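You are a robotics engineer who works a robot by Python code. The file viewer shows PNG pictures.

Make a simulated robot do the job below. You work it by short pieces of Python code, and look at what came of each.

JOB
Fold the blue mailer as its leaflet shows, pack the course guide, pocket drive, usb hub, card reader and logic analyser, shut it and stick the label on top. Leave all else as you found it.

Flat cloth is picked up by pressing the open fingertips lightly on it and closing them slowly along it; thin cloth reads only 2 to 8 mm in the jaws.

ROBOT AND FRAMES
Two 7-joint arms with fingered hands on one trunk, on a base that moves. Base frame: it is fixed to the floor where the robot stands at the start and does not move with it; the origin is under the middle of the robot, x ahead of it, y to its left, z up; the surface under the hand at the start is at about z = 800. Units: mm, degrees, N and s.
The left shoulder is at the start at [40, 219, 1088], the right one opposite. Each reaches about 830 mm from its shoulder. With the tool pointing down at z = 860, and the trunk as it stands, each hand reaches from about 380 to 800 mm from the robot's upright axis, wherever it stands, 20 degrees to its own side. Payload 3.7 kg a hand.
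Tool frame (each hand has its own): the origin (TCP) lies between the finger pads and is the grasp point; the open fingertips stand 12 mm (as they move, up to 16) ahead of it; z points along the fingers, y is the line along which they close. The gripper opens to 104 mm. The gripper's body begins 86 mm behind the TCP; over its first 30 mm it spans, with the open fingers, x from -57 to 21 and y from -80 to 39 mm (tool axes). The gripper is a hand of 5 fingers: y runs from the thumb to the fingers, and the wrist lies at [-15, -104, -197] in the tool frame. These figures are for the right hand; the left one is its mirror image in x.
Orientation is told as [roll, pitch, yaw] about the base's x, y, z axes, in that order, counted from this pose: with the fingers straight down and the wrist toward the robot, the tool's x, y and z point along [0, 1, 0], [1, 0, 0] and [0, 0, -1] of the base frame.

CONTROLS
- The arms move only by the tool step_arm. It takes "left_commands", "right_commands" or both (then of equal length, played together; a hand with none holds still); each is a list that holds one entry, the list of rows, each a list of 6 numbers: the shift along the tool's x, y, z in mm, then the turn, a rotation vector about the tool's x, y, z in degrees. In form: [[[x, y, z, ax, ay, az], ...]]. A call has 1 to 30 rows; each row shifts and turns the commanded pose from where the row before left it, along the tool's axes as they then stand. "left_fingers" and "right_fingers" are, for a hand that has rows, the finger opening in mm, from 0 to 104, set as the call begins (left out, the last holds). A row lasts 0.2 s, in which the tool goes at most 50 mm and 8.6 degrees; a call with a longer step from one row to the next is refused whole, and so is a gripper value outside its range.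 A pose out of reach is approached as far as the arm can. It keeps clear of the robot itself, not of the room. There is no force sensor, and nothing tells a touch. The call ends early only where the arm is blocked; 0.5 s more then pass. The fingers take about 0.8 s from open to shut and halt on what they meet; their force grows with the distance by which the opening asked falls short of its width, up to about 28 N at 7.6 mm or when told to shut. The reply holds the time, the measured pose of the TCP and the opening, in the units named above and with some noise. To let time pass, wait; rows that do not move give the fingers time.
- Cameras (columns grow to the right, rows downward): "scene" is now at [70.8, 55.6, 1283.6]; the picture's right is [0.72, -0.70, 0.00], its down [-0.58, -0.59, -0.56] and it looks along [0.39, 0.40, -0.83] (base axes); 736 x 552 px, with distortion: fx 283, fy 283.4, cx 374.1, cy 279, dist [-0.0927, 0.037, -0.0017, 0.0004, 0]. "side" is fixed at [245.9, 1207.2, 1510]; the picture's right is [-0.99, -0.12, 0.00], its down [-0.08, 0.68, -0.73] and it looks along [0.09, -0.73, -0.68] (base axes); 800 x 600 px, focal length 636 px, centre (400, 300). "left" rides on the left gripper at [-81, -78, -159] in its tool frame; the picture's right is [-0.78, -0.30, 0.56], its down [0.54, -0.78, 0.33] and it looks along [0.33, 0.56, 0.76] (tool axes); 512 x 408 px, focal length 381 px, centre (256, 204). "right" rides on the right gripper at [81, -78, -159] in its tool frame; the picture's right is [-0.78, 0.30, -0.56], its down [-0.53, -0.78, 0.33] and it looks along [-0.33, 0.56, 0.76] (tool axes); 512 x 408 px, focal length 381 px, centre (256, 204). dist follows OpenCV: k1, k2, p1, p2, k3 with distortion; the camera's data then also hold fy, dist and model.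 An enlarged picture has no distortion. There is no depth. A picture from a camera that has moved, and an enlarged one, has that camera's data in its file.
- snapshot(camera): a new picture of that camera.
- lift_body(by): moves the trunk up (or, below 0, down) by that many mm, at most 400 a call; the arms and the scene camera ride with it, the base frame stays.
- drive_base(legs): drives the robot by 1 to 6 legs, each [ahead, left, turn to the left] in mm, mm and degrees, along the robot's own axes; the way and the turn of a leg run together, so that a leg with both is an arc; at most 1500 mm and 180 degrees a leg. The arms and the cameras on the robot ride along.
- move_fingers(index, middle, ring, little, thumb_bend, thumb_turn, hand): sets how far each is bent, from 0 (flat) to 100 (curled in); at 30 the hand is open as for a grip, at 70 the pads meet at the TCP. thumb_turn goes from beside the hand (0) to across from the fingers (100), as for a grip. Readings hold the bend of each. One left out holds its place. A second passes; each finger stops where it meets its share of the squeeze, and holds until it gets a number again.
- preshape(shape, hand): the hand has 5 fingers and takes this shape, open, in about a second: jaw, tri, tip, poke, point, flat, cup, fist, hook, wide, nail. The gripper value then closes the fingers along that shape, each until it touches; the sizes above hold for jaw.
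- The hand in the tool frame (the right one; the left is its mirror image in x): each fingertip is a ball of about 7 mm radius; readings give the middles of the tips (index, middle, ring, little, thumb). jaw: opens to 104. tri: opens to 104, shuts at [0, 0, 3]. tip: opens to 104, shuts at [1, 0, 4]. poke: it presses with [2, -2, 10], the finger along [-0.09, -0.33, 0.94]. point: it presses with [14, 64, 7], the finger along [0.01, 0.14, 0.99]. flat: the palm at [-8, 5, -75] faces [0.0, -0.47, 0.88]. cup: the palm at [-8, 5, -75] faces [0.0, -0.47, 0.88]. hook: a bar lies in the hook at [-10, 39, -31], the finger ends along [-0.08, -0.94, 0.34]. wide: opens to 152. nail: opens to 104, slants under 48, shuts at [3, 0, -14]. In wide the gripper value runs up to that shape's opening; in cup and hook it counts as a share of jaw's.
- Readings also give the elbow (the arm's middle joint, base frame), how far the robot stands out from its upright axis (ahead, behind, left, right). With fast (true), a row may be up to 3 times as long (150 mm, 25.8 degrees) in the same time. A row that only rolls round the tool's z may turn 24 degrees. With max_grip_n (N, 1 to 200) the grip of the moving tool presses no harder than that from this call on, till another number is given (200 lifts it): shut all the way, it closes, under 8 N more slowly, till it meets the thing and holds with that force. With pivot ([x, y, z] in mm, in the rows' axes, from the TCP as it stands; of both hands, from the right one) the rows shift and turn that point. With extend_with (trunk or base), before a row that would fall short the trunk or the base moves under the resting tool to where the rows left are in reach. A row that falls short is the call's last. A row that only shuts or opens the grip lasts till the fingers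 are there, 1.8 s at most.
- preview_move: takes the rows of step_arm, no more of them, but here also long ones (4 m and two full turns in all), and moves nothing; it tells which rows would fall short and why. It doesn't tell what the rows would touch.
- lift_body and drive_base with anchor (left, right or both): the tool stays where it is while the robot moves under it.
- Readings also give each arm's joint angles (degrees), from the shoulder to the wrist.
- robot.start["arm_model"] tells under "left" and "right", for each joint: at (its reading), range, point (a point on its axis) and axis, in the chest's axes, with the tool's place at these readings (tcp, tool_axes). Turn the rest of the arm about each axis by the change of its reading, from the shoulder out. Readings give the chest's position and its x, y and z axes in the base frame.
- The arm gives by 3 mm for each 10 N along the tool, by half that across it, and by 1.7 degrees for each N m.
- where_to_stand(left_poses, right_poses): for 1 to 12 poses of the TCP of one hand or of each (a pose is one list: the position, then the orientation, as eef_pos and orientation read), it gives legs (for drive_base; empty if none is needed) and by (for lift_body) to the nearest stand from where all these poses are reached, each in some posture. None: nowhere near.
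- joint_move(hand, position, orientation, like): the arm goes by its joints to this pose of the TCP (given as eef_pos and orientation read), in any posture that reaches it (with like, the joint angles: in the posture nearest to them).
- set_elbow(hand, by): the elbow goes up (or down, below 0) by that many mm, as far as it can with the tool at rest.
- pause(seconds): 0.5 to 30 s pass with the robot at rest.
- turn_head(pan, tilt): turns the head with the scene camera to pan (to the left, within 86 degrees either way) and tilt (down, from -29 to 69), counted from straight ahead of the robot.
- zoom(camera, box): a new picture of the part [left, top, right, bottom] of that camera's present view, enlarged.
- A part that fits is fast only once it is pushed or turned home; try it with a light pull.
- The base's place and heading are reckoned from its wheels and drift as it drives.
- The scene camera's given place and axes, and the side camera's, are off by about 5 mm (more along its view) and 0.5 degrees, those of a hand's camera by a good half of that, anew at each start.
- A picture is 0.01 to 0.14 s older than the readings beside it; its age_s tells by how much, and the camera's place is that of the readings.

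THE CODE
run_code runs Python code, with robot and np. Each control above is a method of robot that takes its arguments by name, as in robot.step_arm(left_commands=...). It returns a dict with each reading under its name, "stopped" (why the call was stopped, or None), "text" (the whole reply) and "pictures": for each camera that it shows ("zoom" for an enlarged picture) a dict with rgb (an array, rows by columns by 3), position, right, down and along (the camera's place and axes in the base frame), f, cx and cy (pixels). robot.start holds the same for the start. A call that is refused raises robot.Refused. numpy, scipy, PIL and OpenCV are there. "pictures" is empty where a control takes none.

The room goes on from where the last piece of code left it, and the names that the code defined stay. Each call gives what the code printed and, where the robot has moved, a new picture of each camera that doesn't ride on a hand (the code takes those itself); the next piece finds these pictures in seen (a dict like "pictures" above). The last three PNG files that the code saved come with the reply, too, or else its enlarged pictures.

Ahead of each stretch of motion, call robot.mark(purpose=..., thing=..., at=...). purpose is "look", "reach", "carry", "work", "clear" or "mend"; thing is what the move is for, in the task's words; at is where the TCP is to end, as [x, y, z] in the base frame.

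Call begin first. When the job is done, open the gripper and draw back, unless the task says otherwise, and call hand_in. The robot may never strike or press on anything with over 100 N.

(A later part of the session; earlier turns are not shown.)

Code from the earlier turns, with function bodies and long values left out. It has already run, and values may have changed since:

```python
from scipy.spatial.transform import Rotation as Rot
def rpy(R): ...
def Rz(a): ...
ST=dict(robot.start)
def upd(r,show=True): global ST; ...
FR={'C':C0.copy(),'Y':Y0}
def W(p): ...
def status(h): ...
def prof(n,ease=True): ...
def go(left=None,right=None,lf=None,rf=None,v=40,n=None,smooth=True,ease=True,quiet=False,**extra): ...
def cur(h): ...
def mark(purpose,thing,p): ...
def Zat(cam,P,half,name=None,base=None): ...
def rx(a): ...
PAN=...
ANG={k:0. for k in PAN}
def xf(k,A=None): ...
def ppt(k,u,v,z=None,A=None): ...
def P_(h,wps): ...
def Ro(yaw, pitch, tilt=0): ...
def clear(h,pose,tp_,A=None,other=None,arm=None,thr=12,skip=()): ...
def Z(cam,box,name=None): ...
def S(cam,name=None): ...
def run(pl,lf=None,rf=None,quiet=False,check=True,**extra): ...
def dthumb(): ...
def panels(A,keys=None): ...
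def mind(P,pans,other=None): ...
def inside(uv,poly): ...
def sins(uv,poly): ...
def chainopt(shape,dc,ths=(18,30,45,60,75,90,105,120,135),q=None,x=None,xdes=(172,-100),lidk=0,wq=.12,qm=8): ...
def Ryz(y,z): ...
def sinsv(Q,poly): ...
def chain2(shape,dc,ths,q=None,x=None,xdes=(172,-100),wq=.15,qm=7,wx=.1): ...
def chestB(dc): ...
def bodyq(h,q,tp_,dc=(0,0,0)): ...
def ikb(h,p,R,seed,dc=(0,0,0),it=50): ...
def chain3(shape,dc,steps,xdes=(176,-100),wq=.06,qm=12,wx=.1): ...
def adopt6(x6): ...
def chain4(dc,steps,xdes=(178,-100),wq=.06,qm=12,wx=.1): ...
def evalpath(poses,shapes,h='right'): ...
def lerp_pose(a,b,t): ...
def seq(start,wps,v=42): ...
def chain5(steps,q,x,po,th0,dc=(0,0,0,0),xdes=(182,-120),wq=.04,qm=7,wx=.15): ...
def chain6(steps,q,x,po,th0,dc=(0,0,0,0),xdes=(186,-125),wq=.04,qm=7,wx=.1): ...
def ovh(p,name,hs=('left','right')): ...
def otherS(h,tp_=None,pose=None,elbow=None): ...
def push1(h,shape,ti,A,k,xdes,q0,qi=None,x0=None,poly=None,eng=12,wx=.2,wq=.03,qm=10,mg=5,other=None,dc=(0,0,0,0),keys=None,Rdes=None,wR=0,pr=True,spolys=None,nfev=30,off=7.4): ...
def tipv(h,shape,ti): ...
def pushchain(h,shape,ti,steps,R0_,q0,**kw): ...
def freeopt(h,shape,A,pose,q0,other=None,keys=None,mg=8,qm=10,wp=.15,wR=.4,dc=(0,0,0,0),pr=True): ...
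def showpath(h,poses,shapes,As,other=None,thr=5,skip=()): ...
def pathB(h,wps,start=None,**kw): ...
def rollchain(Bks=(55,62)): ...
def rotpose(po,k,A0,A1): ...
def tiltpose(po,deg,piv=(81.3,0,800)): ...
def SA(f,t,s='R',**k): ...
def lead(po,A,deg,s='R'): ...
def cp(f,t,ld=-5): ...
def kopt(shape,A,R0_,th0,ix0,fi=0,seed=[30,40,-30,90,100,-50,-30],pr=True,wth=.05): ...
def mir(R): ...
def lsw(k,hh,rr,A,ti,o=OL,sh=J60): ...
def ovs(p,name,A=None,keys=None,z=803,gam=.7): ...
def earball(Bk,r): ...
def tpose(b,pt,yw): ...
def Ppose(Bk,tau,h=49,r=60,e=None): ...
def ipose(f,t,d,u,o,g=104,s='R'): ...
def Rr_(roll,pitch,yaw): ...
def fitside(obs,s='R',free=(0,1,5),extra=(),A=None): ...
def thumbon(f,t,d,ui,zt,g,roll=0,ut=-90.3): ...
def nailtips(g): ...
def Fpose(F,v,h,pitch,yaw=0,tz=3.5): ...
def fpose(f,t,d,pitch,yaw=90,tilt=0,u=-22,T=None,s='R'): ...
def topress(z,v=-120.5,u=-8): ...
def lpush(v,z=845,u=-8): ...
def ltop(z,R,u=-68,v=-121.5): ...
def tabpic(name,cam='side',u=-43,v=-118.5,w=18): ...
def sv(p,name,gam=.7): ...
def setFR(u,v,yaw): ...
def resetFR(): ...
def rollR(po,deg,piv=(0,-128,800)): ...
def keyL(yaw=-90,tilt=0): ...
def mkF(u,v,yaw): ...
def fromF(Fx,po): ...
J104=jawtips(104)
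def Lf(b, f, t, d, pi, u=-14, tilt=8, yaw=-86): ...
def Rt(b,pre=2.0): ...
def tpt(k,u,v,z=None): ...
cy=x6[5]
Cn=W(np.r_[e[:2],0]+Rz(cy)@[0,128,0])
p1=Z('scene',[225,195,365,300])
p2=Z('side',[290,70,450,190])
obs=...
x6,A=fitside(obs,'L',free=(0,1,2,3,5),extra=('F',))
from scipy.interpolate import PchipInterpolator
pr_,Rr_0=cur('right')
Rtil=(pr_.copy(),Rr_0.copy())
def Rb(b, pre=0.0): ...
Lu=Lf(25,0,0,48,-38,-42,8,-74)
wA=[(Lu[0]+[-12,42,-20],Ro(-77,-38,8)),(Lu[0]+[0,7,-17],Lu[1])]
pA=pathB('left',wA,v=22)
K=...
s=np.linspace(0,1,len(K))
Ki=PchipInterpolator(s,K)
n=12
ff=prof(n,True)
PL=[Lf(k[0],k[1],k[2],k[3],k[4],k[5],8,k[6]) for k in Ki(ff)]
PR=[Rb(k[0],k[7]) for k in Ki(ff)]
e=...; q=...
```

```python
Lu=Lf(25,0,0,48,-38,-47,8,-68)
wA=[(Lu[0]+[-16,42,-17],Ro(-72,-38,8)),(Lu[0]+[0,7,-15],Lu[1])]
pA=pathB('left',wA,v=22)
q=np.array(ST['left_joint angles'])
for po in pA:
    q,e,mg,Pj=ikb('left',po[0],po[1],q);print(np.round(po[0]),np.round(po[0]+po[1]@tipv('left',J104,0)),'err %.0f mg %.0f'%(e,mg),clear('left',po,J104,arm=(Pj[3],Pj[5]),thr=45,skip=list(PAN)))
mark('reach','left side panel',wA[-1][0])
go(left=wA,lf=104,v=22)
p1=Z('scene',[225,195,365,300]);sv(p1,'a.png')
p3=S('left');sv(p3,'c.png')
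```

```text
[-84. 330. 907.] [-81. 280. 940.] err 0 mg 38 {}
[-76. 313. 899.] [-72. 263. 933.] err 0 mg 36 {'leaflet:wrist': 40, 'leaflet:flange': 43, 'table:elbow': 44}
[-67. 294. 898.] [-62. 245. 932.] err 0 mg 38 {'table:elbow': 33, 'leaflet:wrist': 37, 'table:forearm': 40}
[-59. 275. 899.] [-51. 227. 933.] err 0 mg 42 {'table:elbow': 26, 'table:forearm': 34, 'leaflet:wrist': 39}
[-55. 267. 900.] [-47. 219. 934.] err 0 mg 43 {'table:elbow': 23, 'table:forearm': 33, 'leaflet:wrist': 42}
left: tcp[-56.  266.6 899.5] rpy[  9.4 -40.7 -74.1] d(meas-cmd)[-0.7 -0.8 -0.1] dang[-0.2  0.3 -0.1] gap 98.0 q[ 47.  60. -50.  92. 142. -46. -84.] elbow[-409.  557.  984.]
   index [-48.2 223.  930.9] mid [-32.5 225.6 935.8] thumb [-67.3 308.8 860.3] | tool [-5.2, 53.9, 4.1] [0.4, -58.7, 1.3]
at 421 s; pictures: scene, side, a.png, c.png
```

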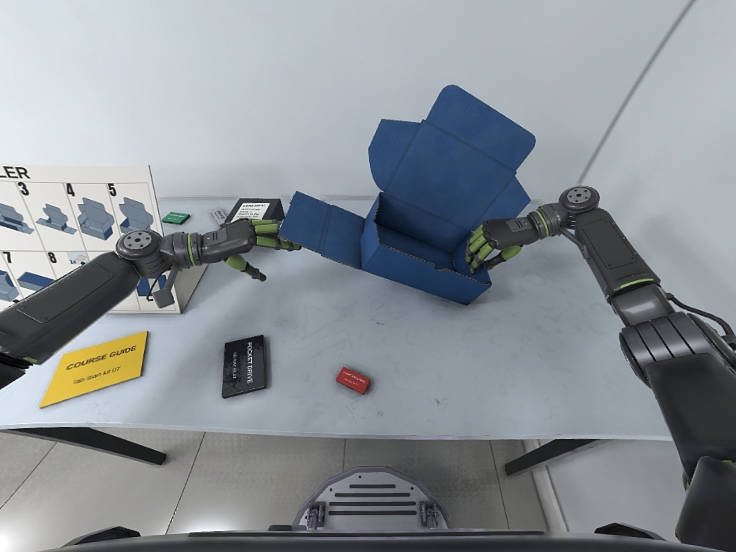

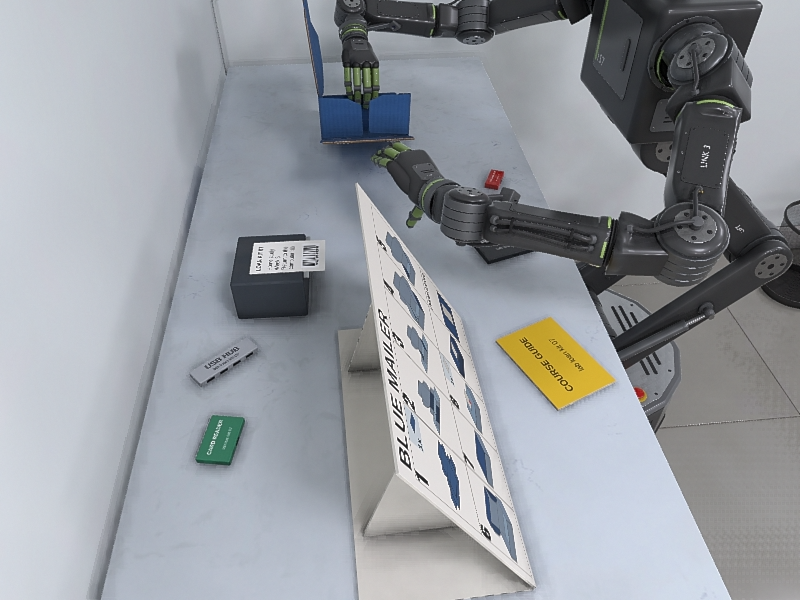

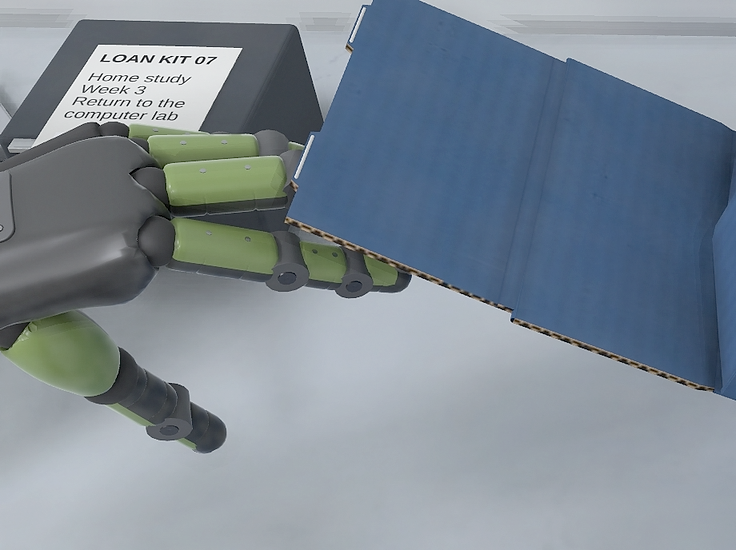

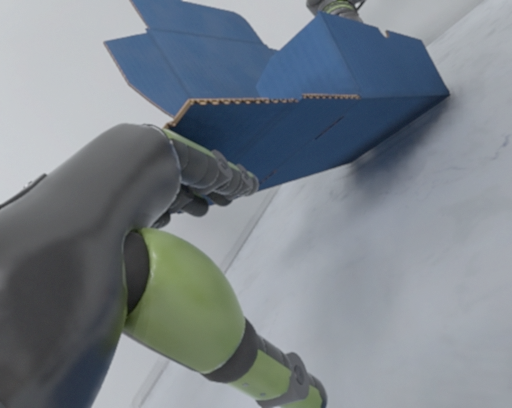

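```python
K=np.array([(24.8,-6,0,48,-38,-47,-68,0),(24,6,0,48,-37,-47,-68,1.5),(21,20,0,48,-36,-46,-69,2.5),(14,37,0,48,-33,-44,-71,2.5),(7,49,0,48,-31,-42,-72,2.5),(0,57,0,48,-30,-41,-73,2.5)],float)
s=np.linspace(0,1,len(K));Ki=PchipInterpolator(s,K)
n=13;ff=prof(n,True)
PL=[Lf(k[0],k[1],k[2],k[3],k[4],k[5],8,k[6]) for k in Ki(ff)];PR=[Rb(k[0],k[7]) for k in Ki(ff)]
print(cur('left')[0],PL[0][0])
mark('work','left side wall (fold up)',PL[-1][0])
run({**P_('left',PL),**P_('right',PR)})
p1=Z('scene',[275,190,415,320]);ovs(p1,'a.png',A=SA(57,0,'L'))
p2=Z('side',[290,70,490,220]);ovs(p2,'b.png',A=SA(57,0,'L'))
p3=S('left');ovs(p3,'c.png',A=SA(57,0,'L'),keys=['oL','iL','sL','eFL'])
```

```text
[-55.3 267.4 899.6] [-55.3 264.2 904.4]
left: tcp[-49.7 259.3 882.4] rpy[  8.9 -32.4 -77.5] d(meas-cmd)[-2.5 -0.1  1.1] dang[-0.4  0.   0.1] gap 98.0 q[ 54.  57. -56.  89. 133. -50. -77.] elbow[-385.  547.  993.]
   index [-43.7 211.3 907.2] mid [-29.  212.3 912.4] thumb [-59.7 307.2 849.9] | tool [-5.2, 53.9, 4.1] [0.4, -58.7, 1.3]
right: tcp[ -21.3 -124.4  858.9] rpy[ 0.1  1.1 99.3] d(meas-cmd)[-0.5  0.1  6.7] dang[ 0.7 -0.5 -0.5] gap 2.5 q[ 65.  35. -47.  67.  94. -96. -70.] elbow[-259. -314.  988.]
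   index [ -27.7 -118.3  855.1] mid [ -12.8 -117.1  855.7] thumb [ -18.3 -136.   856. ] | tool [5.3, 7.1, 3.7] [-1.1, -11.9, 3.1]
at 424 s; pictures: scene, side, a.png, b.png, c.png
```

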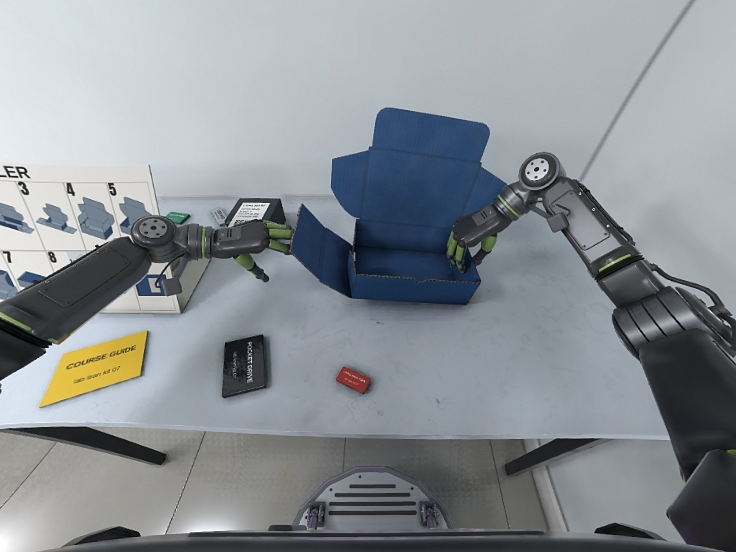

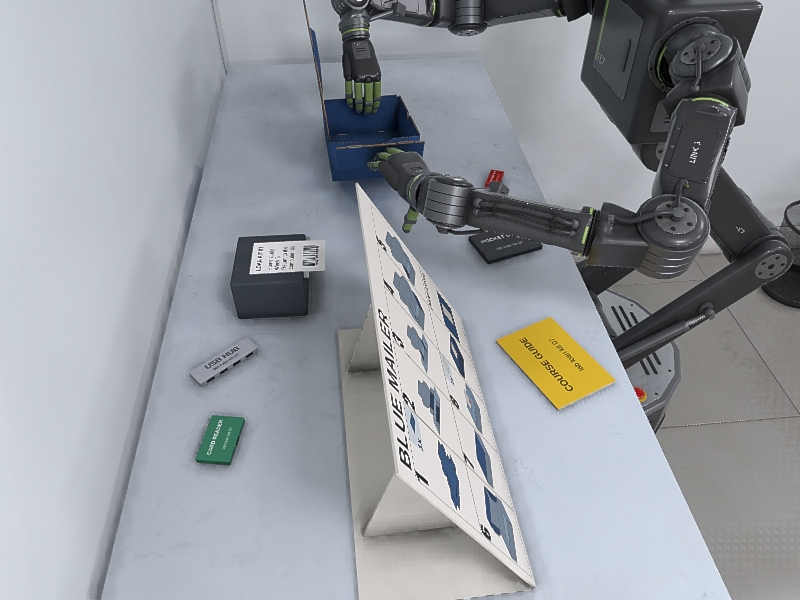

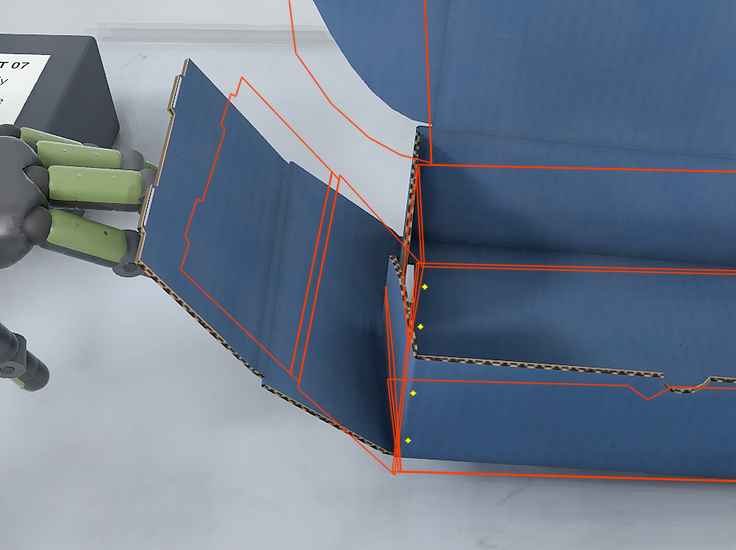

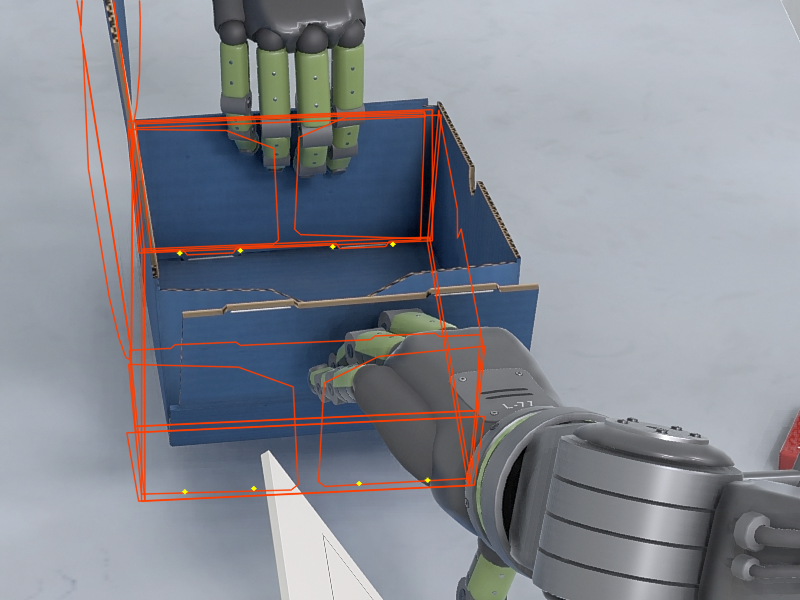

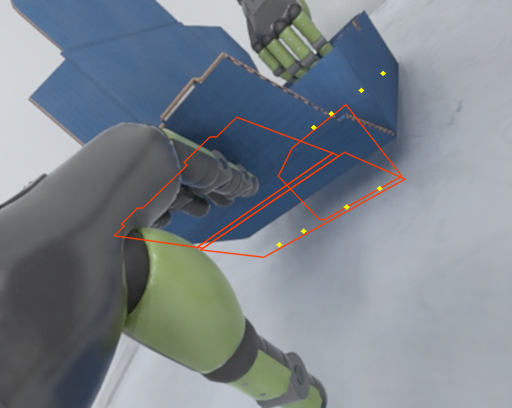

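```python
obs=[(p1,(139,261),'iL',(-75.7,287.3,801.5)),(p1,(188,60),'iL',(75.7,287.3,801.5)),(p1,(263,382),'oL',(-82.8,205,801.5)),(p1,(291,162),'oL',(82.8,205)),(p1,(416,356),'eFL',(-158,123.5,801.5)),(p1,(393,257),'eFL',(-142,200.5,801.5)),(p1,(395,454),'oL',(-81.3,126.5,801.5)),
(p2,(182,315),'iL',(75.7,287.3,801.5)),(p2,(538,288),'iL',(-75.7,287.3,801.5)),(p2,(169,407),'oL',(82.8,205,801.5)),(p2,(518,260),'eFL',(-158,123.5,801.5)),(p2,(161,290),'eBL',(156.5,123.5,801.5))]
x6,A=fitside(obs,'L',free=(0,1,2,3,5),extra=('F','eFL'))
Rr=Rot.from_euler('xyz',x6[3:],degrees=True).as_matrix()
print('tip',tpt('iL',-75.7,287.3),tpt('iL',75.7,287.3),'hinge',tpt('oL',0,126.5),'right edge',tpt('floor',0,-128,800))
p4=Z('scene',[420,245,500,305]);sv(p4,'a.png')
p5=Z('side',[325,90,415,157]);sv(p5,'b.png')
p6=Zat('right',W([-60,-125,852]),150);sv(p6,'c.png')
```

```text
pose [-8.9  2.  19.4  8.1  0.   4. ] phi 35.5 psi 15.9 {'F': np.float64(85.4), 'eFL': np.float64(81.8)} res [-0.9  0.2 -0.  -0.7 -0.2  1.7  1.4 -0.7 -0.2  0.6 -0.  -1.   0.   0.3  0.4 -0.1  0.4 -0.6  0.6  0.7 -0.5  0.  -1.4  0.2]
tip [-99.9 219.3 964. ] [ 51.1 229.8 964. ] hinge [-17.5 125.7 839.8] right edge [  -0.1 -124.4  801.5]
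at 424 s; pictures: a.png, b.png, c.png
```

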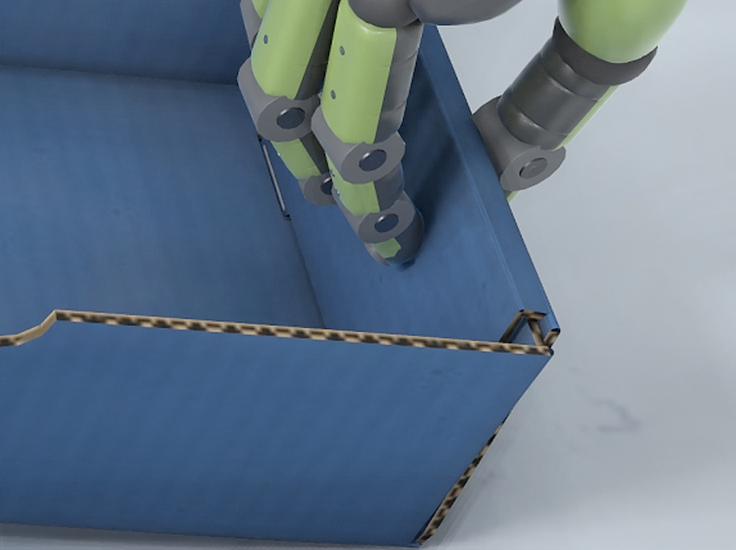

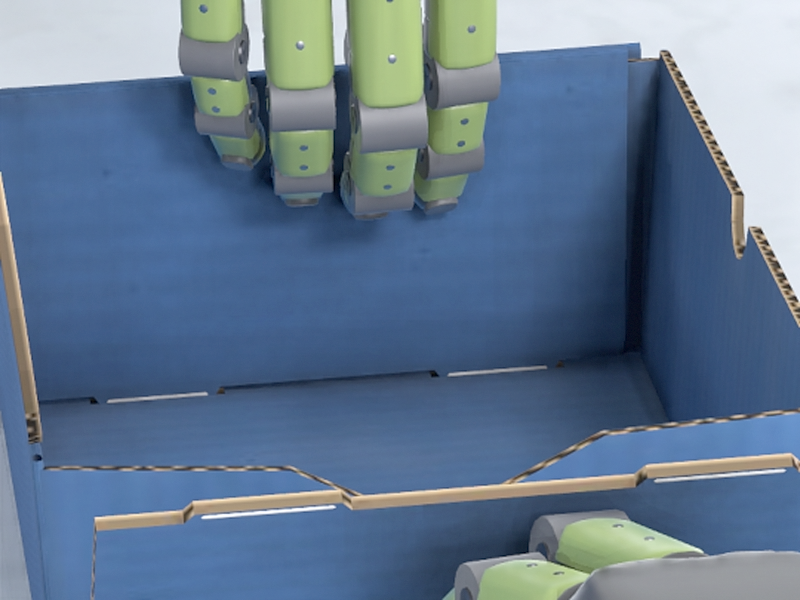

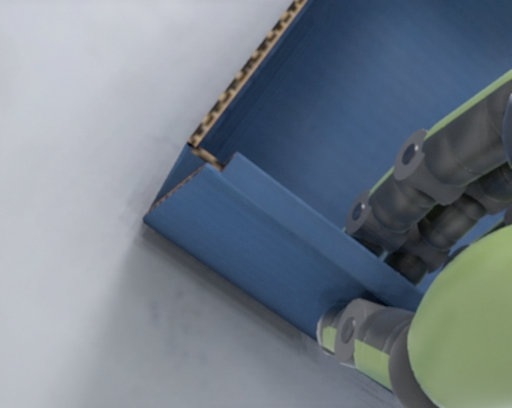

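```python
def adoptedge():
    e=tpt('floor',0,-128,800);cy=x6[5]
    Cn=W(np.r_[e[:2],0]+Rz(cy)@[0,128,0]);FR['C']=Cn;FR['Y']=FR['Y']+cy
adoptedge();ANG.update(F=85.4,eFL=81.8)
print('ear corner gap',[ (xf('oL',SA(35.5,0,'L'))[0].T@(ppt(k,u,v,800)-ppt('oL',0,126.5,803,SA(35.5,0,'L'))))[2].round(1) for k,u,v in [('eFL',-84,197),('eBL',84,197)]])
pr_,Rr_0=cur('right');status('left');status('right')
def Lball(ball,pi,yaw,tilt=8):
    R=Ro(yaw,pi,tilt);return (np.array(ball,float)-R@np.array([-5.5,55,4.2]),R)
w=[Lball([-26,192,916],-28,-79),Lball([-27,172,921],-26,-81)]
mark('work','left side wall (fold up)',w[-1][0])
go(left=w,right=[(pr_+[0,7,0],Rr_0)],v=10)
p1=Z('scene',[285,190,425,320]);sv(p1,'a.png')
p2=Z('side',[300,70,480,205]);sv(p2,'b.png')
```

```text
ear corner gap [np.float64(0.2), np.float64(0.0)]
left: tcp[-22.8 258.2 882.4] rpy[  8.9 -32.4 -81.5] d(meas-cmd)[-2.5  0.   1.1] dang[-0.4  0.1  0.1] gap 98.0 q[ 54.  57. -56.  89. 133. -50. -77.] elbow[-337.  569.  993.]
   index [-20.2 210.  907.2] mid [ -5.4 209.9 912.4] thumb [-29.5 306.7 849.9] | tool [-5.2, 53.9, 4.1] [0.4, -58.7, 1.3]
right: tcp[ -21.2 -126.5  858.9] rpy[ 0.1  1.1 95.3] d(meas-cmd)[-0.5  0.1  6.7] dang[ 0.6 -0.5 -0.5] gap 2.5 q[ 65.  35. -47.  67.  94. -96. -70.] elbow[-271. -299.  988.]
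   index [ -27.2 -120.   855.1] mid [ -12.2 -119.8  855.7] thumb [ -19.  -138.3  856. ] | tool [5.3, 7.1, 3.7] [-1.1, -11.9, 3.1]
left: tcp[-30.5 225.5 901.3] rpy[  9.  -27.2 -84.9] d(meas-cmd)[-3.7  2.   0.8] dang[-0.2 -0.1  0.1] gap 97.3 q[ 62.  54. -60.  92. 125. -52. -67.] elbow[-312.  557. 1002.]
   index [-30.5 175.2 921.6] mid [-16.2 172.7 926.6] thumb [-34.5 277.  873.4] | tool [-5.2, 53.9, 4.1] [0.4, -58.7, 1.3]
right: tcp[ -20.6 -123.2  859.5] rpy[ 0.1  1.3 95.2] d(meas-cmd)[ 0.2 -3.5  7.3] dang[ 0.4 -0.6 -0.6] gap 2.5 q[ 65.  34. -47.  68.  94. -95. -69.] elbow[-271. -297.  991.]
   index [ -26.5 -116.7  855.6] mid [ -11.6 -116.5  856.3] thumb [ -18.4 -135.   856.7] | tool [5.3, 7.1, 3.7] [-1.1, -11.9, 3.1]
at 426 s; pictures: scene, side, a.png, b.png
```

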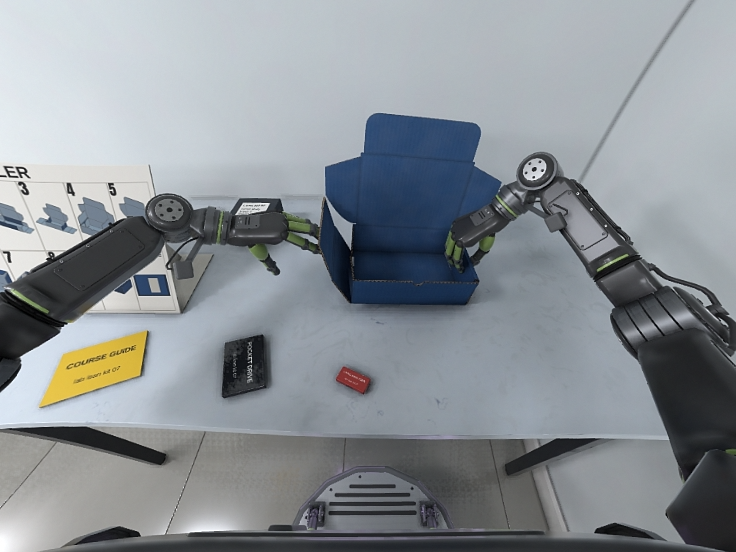

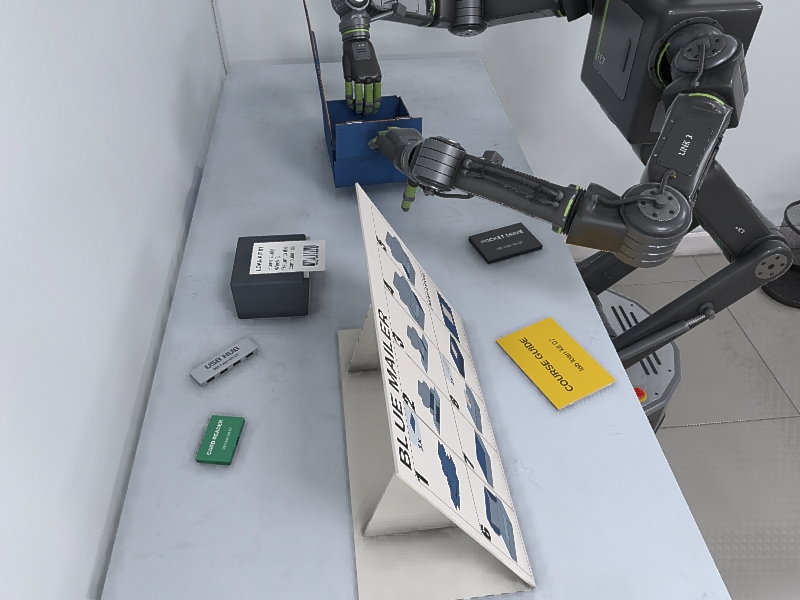

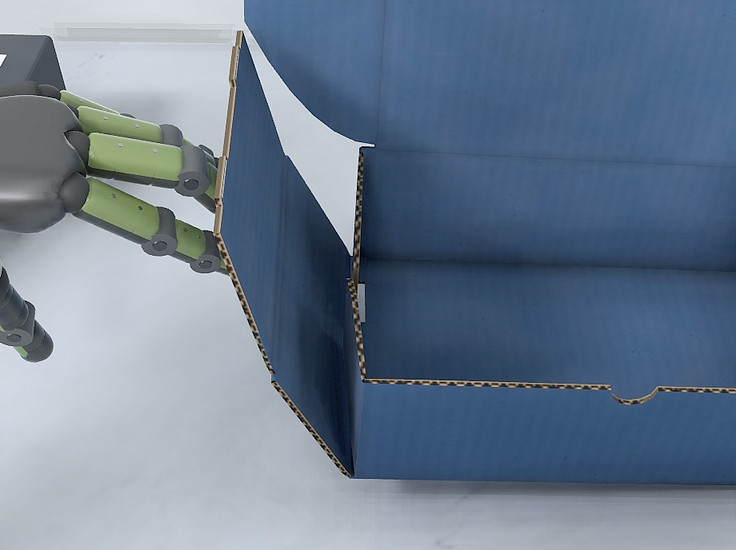

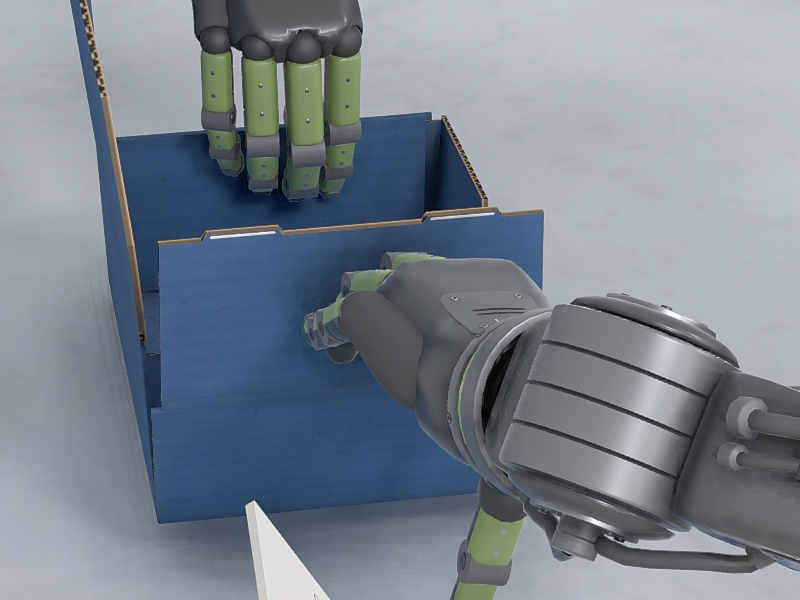

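```python
obs=[(p1,(217,234),'iL',(-75.7,287.3,801.5)),(p1,(240,32),'iL',(75.7,287.3,801.5)),(p1,(274,382),'oL',(-82.8,205,801.5)),(p1,(287,156),'oL',(82.8,205)),(p1,(365,380),'eFL',(-158,123.5,801.5)),(p1,(351,279),'eFL',(-142,200.5,801.5)),(p1,(350,475),'oL',(-81.3,126.5,801.5)),
(p2,(159,243),'iL',(75.7,287.3,801.5)),(p2,(543,211),'iL',(-75.7,287.3,801.5)),(p2,(151,407),'oL',(82.8,205,801.5)),(p2,(159,522),'oL',(82.8,126.5,800.5)),(p2,(444,118),'F',(-160,-123.5,801.5))]
x6,A=fitside(obs,'L',free=(0,1,2,3,5),extra=('F','eFL'))
Rr=Rot.from_euler('xyz',x6[3:],degrees=True).as_matrix()
print('tip',tpt('iL',-75.7,287.3),tpt('iL',75.7,287.3),'hinge',tpt('oL',0,126.5),'right edge',tpt('floor',0,-128,800))
```

```text
pose [-2.2  1.4 11.6  6.5  0.   1.1] phi 60.9 psi 13.2 {'F': np.float64(85.2), 'eFL': np.float64(85.4)} res [-0.8  0.2  0.1 -0.6 -0.9  0.2  1.3 -0.2  0.2  1.  -0.  -0.4 -0.1  0.8 -0.1 -0.5  0.5 -0.5  0.3  0.9 -0.9  0.  -0.8 -0.1]
tip [-81.  168.4 981.1] [ 70.3 171.2 981.1] hinge [ -4.5 125.5 828. ] right edge [   0.1 -125.7  797.1]
at 426 s; pictures: none, as the robot has not moved
```

```python
adoptedge();ANG.update(eFL=86)
pr_,Rr_0=cur('right')
w=[Lball([-22,160,929],-25,-83),Lball([-20,146,933],-24,-85)]
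mark('work','left side wall (fold up)',w[-1][0])
go(left=w,right=[(pr_+[0,1.5,0],rx(-7)@Rr_0)],v=10)
p1=Z('scene',[300,190,440,320]);sv(p1,'a.png')
p2=Z('side',[300,70,480,205]);sv(p2,'b.png')
```

```text
left: tcp[-18.6 201.3 916.7] rpy[  8.7 -24.6 -88.7] d(meas-cmd)[-2.1  3.1  1.9] dang[-0.2  0.1 -0.1] gap 97.2 q[ 67.  50. -63.  90. 122. -55. -64.] elbow[-277.  544. 1013.]
   index [-21.9 150.2 934.7] mid [ -6.3 147.8 939.6] thumb [-19.3 254.2 891.2] | tool [-5.2, 53.9, 4.1] [0.4, -58.7, 1.3]
right: tcp[ -20.4 -119.4  858.9] rpy[ 0.8  8.1 94.5] d(meas-cmd)[0.4 0.6 6.7] dang[ 0.6 -0.4 -0.2] gap 2.5 q[ 67.  33. -50.  70.  90. -96. -66.] elbow[-267. -290.  996.]
   index [ -26.2 -113.3  854.3] mid [ -10.1 -111.8  854.6] thumb [ -18.4 -131.5  857.5] | tool [5.3, 7.1, 3.7] [-1.1, -11.9, 3.1]
at 428 s; pictures: scene, side, a.png, b.png
```

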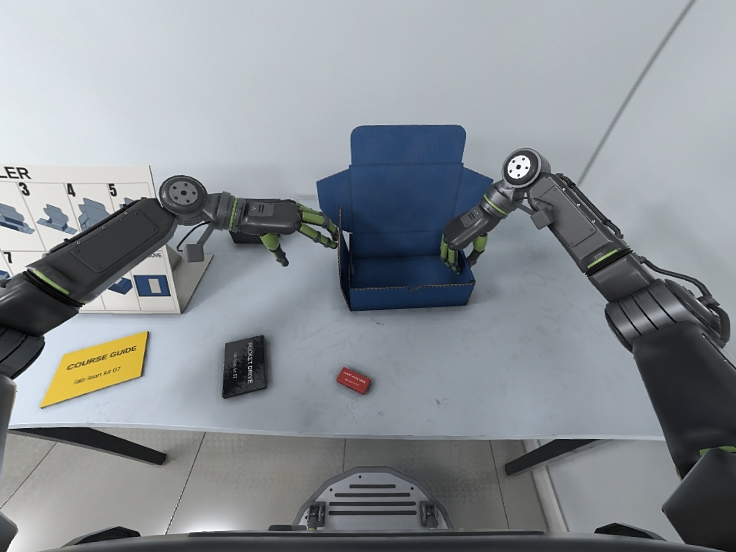

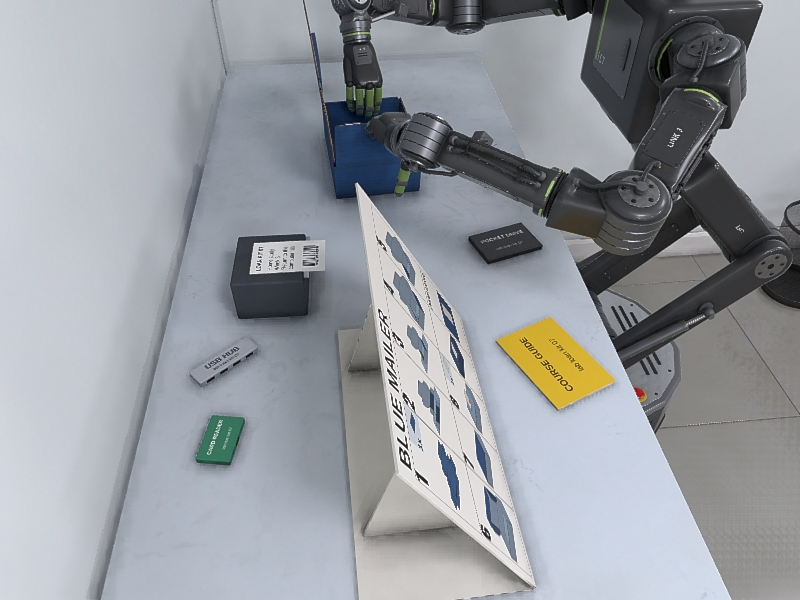

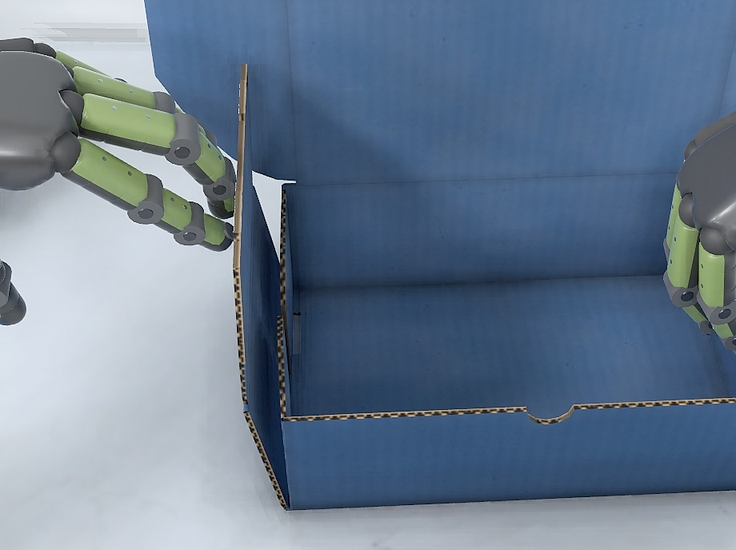

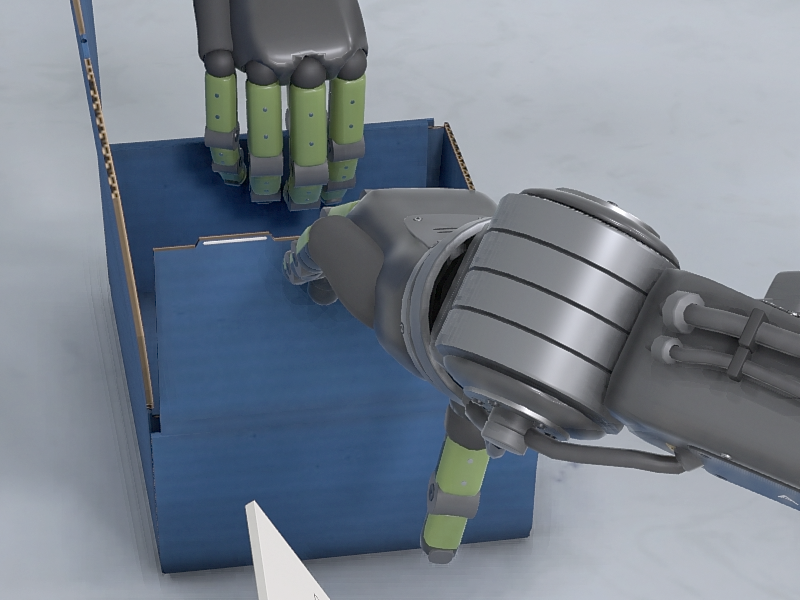

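```python
obs=[(p1,(236,268),'iL',(-75.7,287.3,801.5)),(p1,(244,65),'iL',(75.7,287.3,801.5)),(p1,(246,412),'oL',(-82.8,205,801.5)),(p1,(284,419),'eFL',(-158,123.5,801.5)),(p1,(281,317),'eFL',(-142,200.5,801.5)),(p1,(286,509),'oL',(-82.8,126.5,801.5)),
(p2,(153,250),'iL',(75.7,287.3,801.5)),(p2,(150,432),'oL',(82.8,205,801.5)),(p2,(161,573),'oL',(82.8,126.5,800.3)),(p2,(529,536),'oL',(-82.8,126.5,800.3)),(p2,(447,123),'F',(-160,-123.5,801.5))]
x6,A=fitside(obs,'L',free=(0,1,2,3,5),extra=('F','eFL'))
x6,A=fitside(obs,'L',free=(0,1,5),extra=('F','eFL'))
adopt6(x6);ANG.update(F=A['F'],eFL=89,eBL=90);status('left');status('right')
JL=[[5.2,53.9,4.1],[-11,59,4.3],[-27,60,0.3],[-42,58,-19],[0,-58.7,1.3]];print(ST['left_fingertips'])
```

```text
pose [ 0.4 -0.3 -0.4  0.6  0.  -0.2] phi 79.4 psi 11.7 {'F': np.float64(85.1), 'eFL': np.float64(88.0)} res [-0.9  0.4  0.5 -0.5  0.   0.2 -0.   0.8 -0.  -0.5 -0.   1.1 -0.3 -0.8 -0.2  0.3 -0.7 -0.4  0.5  0.2 -0.7 -0. ]
pose [ 0.3 -0.7  0.   0.   0.  -0.4] phi 80.3 psi 11.0 {'F': np.float64(85.5), 'eFL': np.float64(88.2)} res [-1.   0.8  0.9  0.1  0.5  0.6 -0.6  0.8 -0.  -0.   0.2  1.4 -0.6 -0.  -0.6  0.6 -1.   0.   0.2  0.9 -0.6 -1.5]
FR {'C': array([452.4,  40. ,   0. ]), 'Y': np.float64(16.595110929541352)}
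left: tcp[-20.1 201.9 916.7] rpy[  8.7 -24.6 -88.3] d(meas-cmd)[-2.1  3.   1.9] dang[-0.2  0.1 -0.1] gap 97.2 q[ 67.  50. -63.  90. 122. -55. -64.] elbow[-281.  543. 1013.]
   index [-23.1 150.8 934.7] mid [ -7.5 148.5 939.6] thumb [-21.1 254.7 891.2] | tool [-5.2, 53.9, 4.1] [0.4, -58.7, 1.3]
right: tcp[ -19.9 -118.8  858.9] rpy[ 0.8  8.1 94.9] d(meas-cmd)[0.4 0.6 6.7] dang[ 0.6 -0.4 -0.2] gap 2.5 q[ 67.  33. -50.  70.  90. -96. -66.] elbow[-266. -291.  996.]
   index [ -25.8 -112.8  854.3] mid [  -9.7 -111.2  854.6] thumb [ -17.8 -130.9  857.5] | tool [5.3, 7.1, 3.7] [-1.1, -11.9, 3.1]
[[-5.2, 53.9, 4.1], [10.7, 58.4, 3.2], [26.3, 59.7, 0.6], [41.4, 54.4, -17.7], [0.4, -58.7, 1.3]]
at 428 s; pictures: none, as the robot has not moved
```

```python
KK=[(88,15,55,-24,-20,8,-86),(89,35,53,-23,-17,7,-87),(89,55,51.5,-22.5,-14,6,-88),(89,75,50,-22,-11,5,-89),(89,94,48,-21,-8,4,-90)]
w=[Lf(0,f,t,d,pi,u,ti,y) for f,t,d,pi,u,ti,y in KK]
w=[(p+[1,-1.5,-1],R) for p,R in w]
q=np.array(ST['left_joint angles'])
for po,k in zip(w,KK):
    q,e,mg,Pj=ikb('left',po[0],po[1],q);print(np.round(po[0]),np.round(po[0]+po[1]@tipv('left',J104,0)),'mg %.0f'%mg,clear('left',po,J104,A=SA(k[0],k[1],'L'),arm=(Pj[3],Pj[5]),thr=20,skip=['iL']))
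mark('work','left inner wall (roll over the ears)',w[-1][0])
go(left=w,v=16)
p1=Z('scene',[310,200,450,320]);ovs(p1,'a.png',A=SA(89,94,'L'),keys=['oL','sL','iL'])
p2=S('left');ovs(p2,'b.png',A=SA(89,94,'L'),keys=['oL','sL','iL'])
```

```text
[-14. 180. 921.] [-19. 123. 941.] mg 50 {}
[-11. 159. 916.] [-16. 102. 934.] mg 46 {}
[ -7. 144. 904.] [-13.  87. 922.] mg 45 {}
[ -3. 134. 889.] [-10.  77. 907.] mg 44 {}
[  0. 130. 873.] [ -7.  73. 890.] mg 43 {}
left: tcp[ -0.5 131.5 874.6] rpy[  4.3 -21.4 -91.4] d(meas-cmd)[-0.7  1.3  1.3] dang[-0.5 -0.   0.1] gap 103.9 q[ 69.  35. -68.  77. 119. -58. -64.] elbow[-232.  476. 1002.]
   index [ -8.2  73.4 894.6] mid [  8.2  74.2 893.7] thumb [  1.3 185.7 852. ] | tool [-6.4, 61.6, 2.2] [0.4, -58.7, 1.3]
at 430 s; pictures: scene, side, a.png, b.png
```

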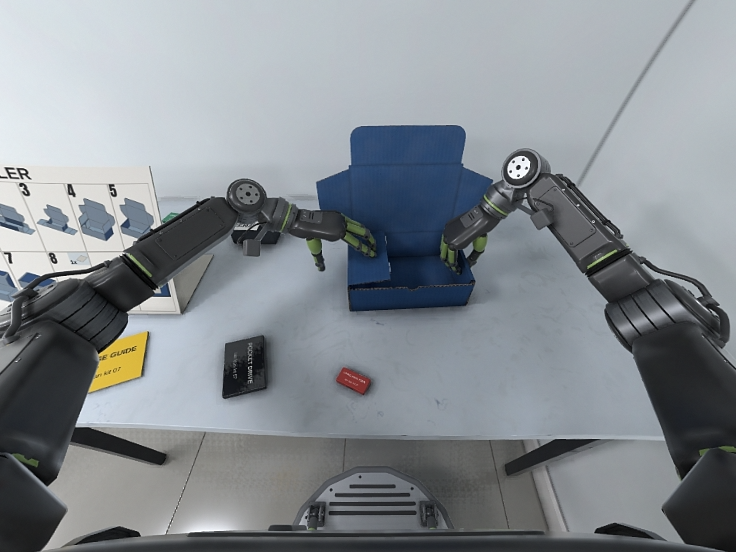

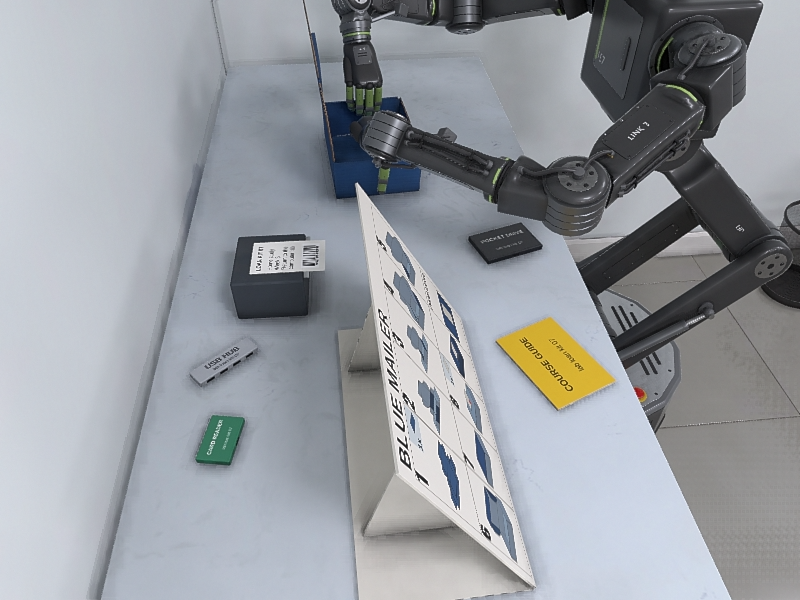

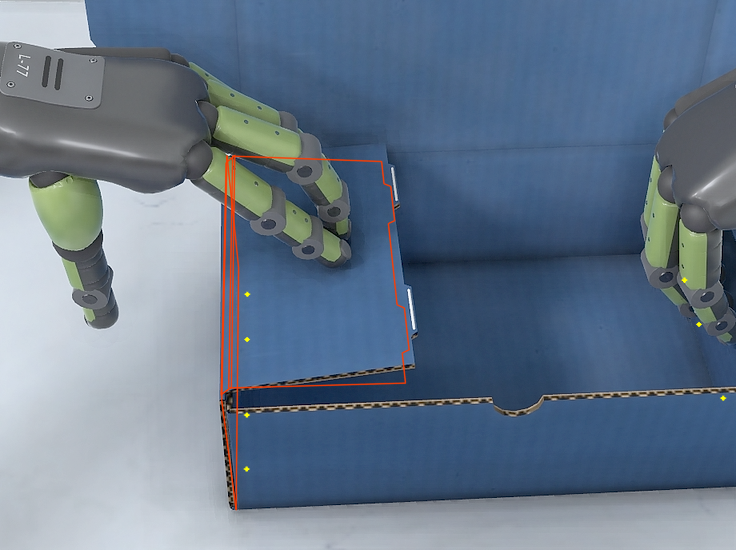

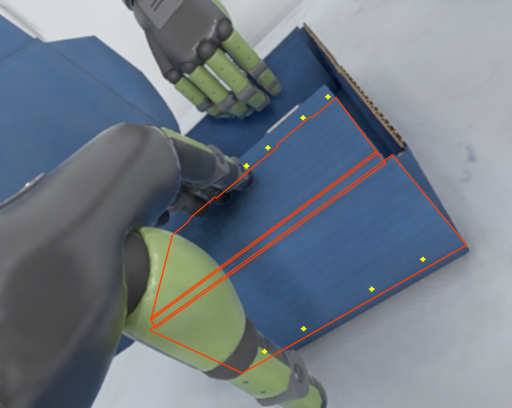

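```python
r=upd(robot.move_fingers(hand='left',thumb_bend=69))
status('left');print(ST['left_bend'],ST['left_fingertips'])
p1=Z('scene',[310,200,450,320]);sv(p1,'a.png')
p2=S('left');sv(p2,'b.png')
```

```text
left: tcp[ -0.1 131.1 874.4] rpy[  4.2 -21.4 -91.4] d(meas-cmd)[-0.3  0.9  1.1] dang[-0.5  0.1  0.1] gap 56.2 q[ 69.  35. -68.  77. 119. -58. -64.] elbow[-232.  476. 1002.]
   index [ -7.3  74.6 894.1] mid [ 10.1  73.9 893.8] thumb [ -5.7 139.3 866.4] | tool [-6.0, 60.0, 1.9] [-6.1, -10.4, 4.1]
[30.0, 29.0, 30.0, 32.0, 69.0, 98.0] [[-6.0, 60.0, 1.9], [11.4, 60.1, 3.6], [26.3, 59.7, 0.6], [43.7, 55.0, -17.4], [-6.1, -10.4, 4.1]]
at 431 s; pictures: scene, side, a.png, b.png
```

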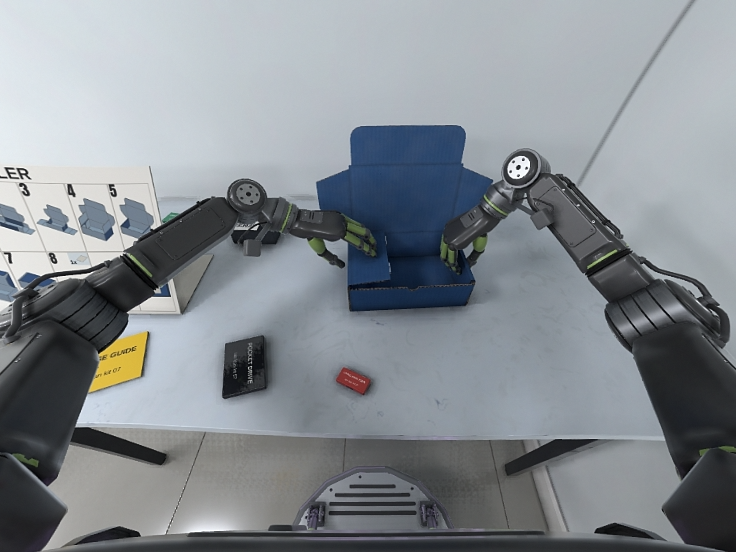

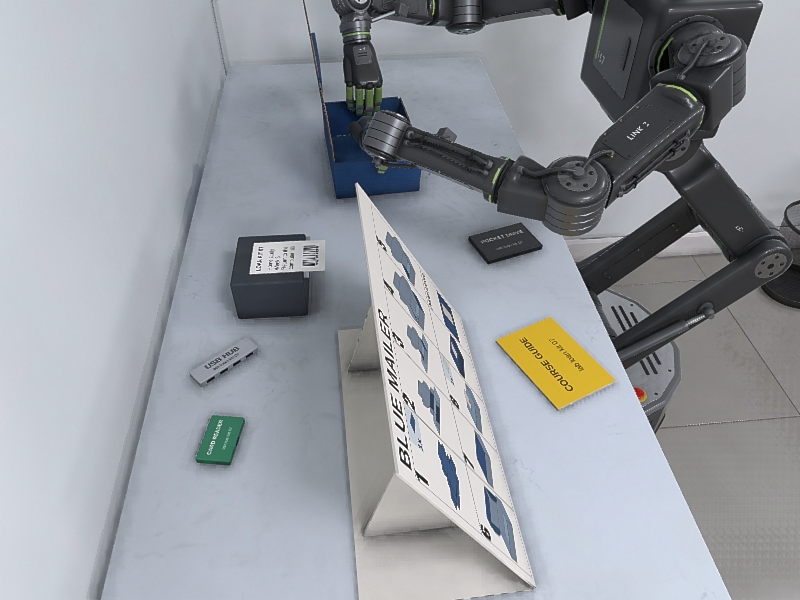

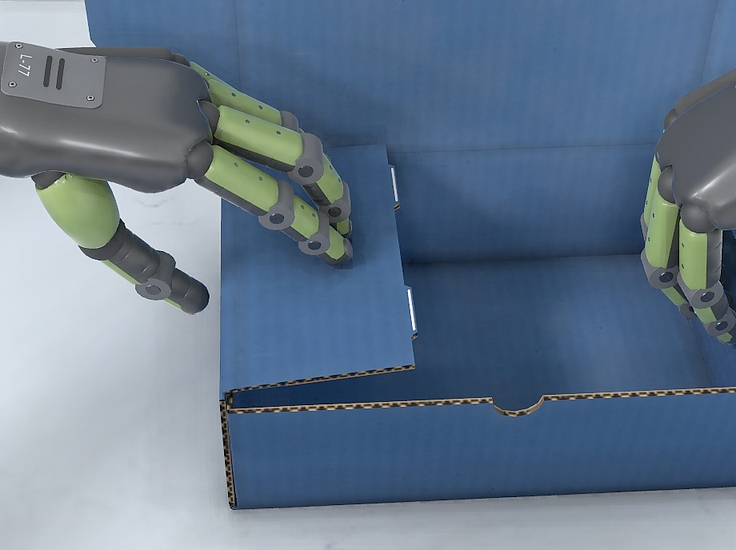

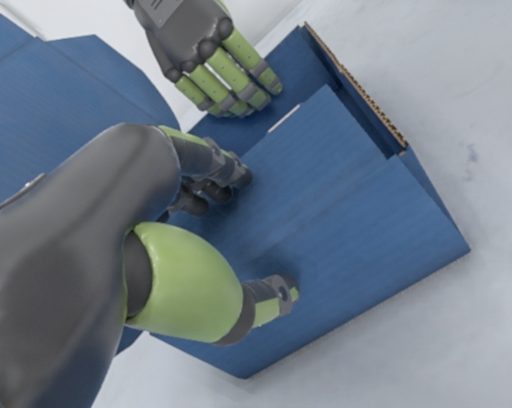

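```python
def Lth(u,v,z,pi,tilt=3):
    R=Ro(-90,pi,tilt);b=R@np.array([-6.1,-10.4,4.1]);return (np.array([u,v-b[1],z]),R)
w=[Lth(4,135.5,864,-16,4),Lth(9,134.8,854,-10),Lth(13,134.8,845,-4,2)]
mark('work','left inner wall (roll over the ears)',w[-1][0])
go(left=w,v=12)
p1=Z('scene',[310,200,450,320]);sv(p1,'a.png')
p2=S('left');sv(p2,'b.png')
print(clear('left',w[-1],ST['left_fingertips'] and (np.array(ST['left_fingertips'])*[-1,1,1]).round().tolist(),A=SA(89,130,'L'),thr=15))
```

```text
left: tcp[ 11.6 126.2 847.1] rpy[  2.   -4.3 -90.2] d(meas-cmd)[-1.4  1.4  2.1] dang[-0.3  0.  -0.1] gap 55.2 q[ 77.  27. -77.  70. 108. -64. -54.] elbow[-206.  432. 1031.]
   index [  5.5  66.2 849.5] mid [ 21.8  65.7 848.1] thumb [  5.5 135.1 841.8] | tool [-6.0, 60.0, 1.9] [-6.3, -9.3, 4.4]
{'oL:thumbtip': -3, 'iL:middletip': -1, 'iL:indextip': 0, 'eBL:thumbtip': 1, 'iL:ringtip': 1, 'oL:thumb': 2, 'iL:index': 4, 'iL:middle': 5, 'eBL:thumb': 6, 'iL:ring': 7, 'eFL:thumbtip': 9, 'eFL:thumb': 12, 'iL:littletip': 13}
at 433 s; pictures: scene, side, a.png, b.png
```

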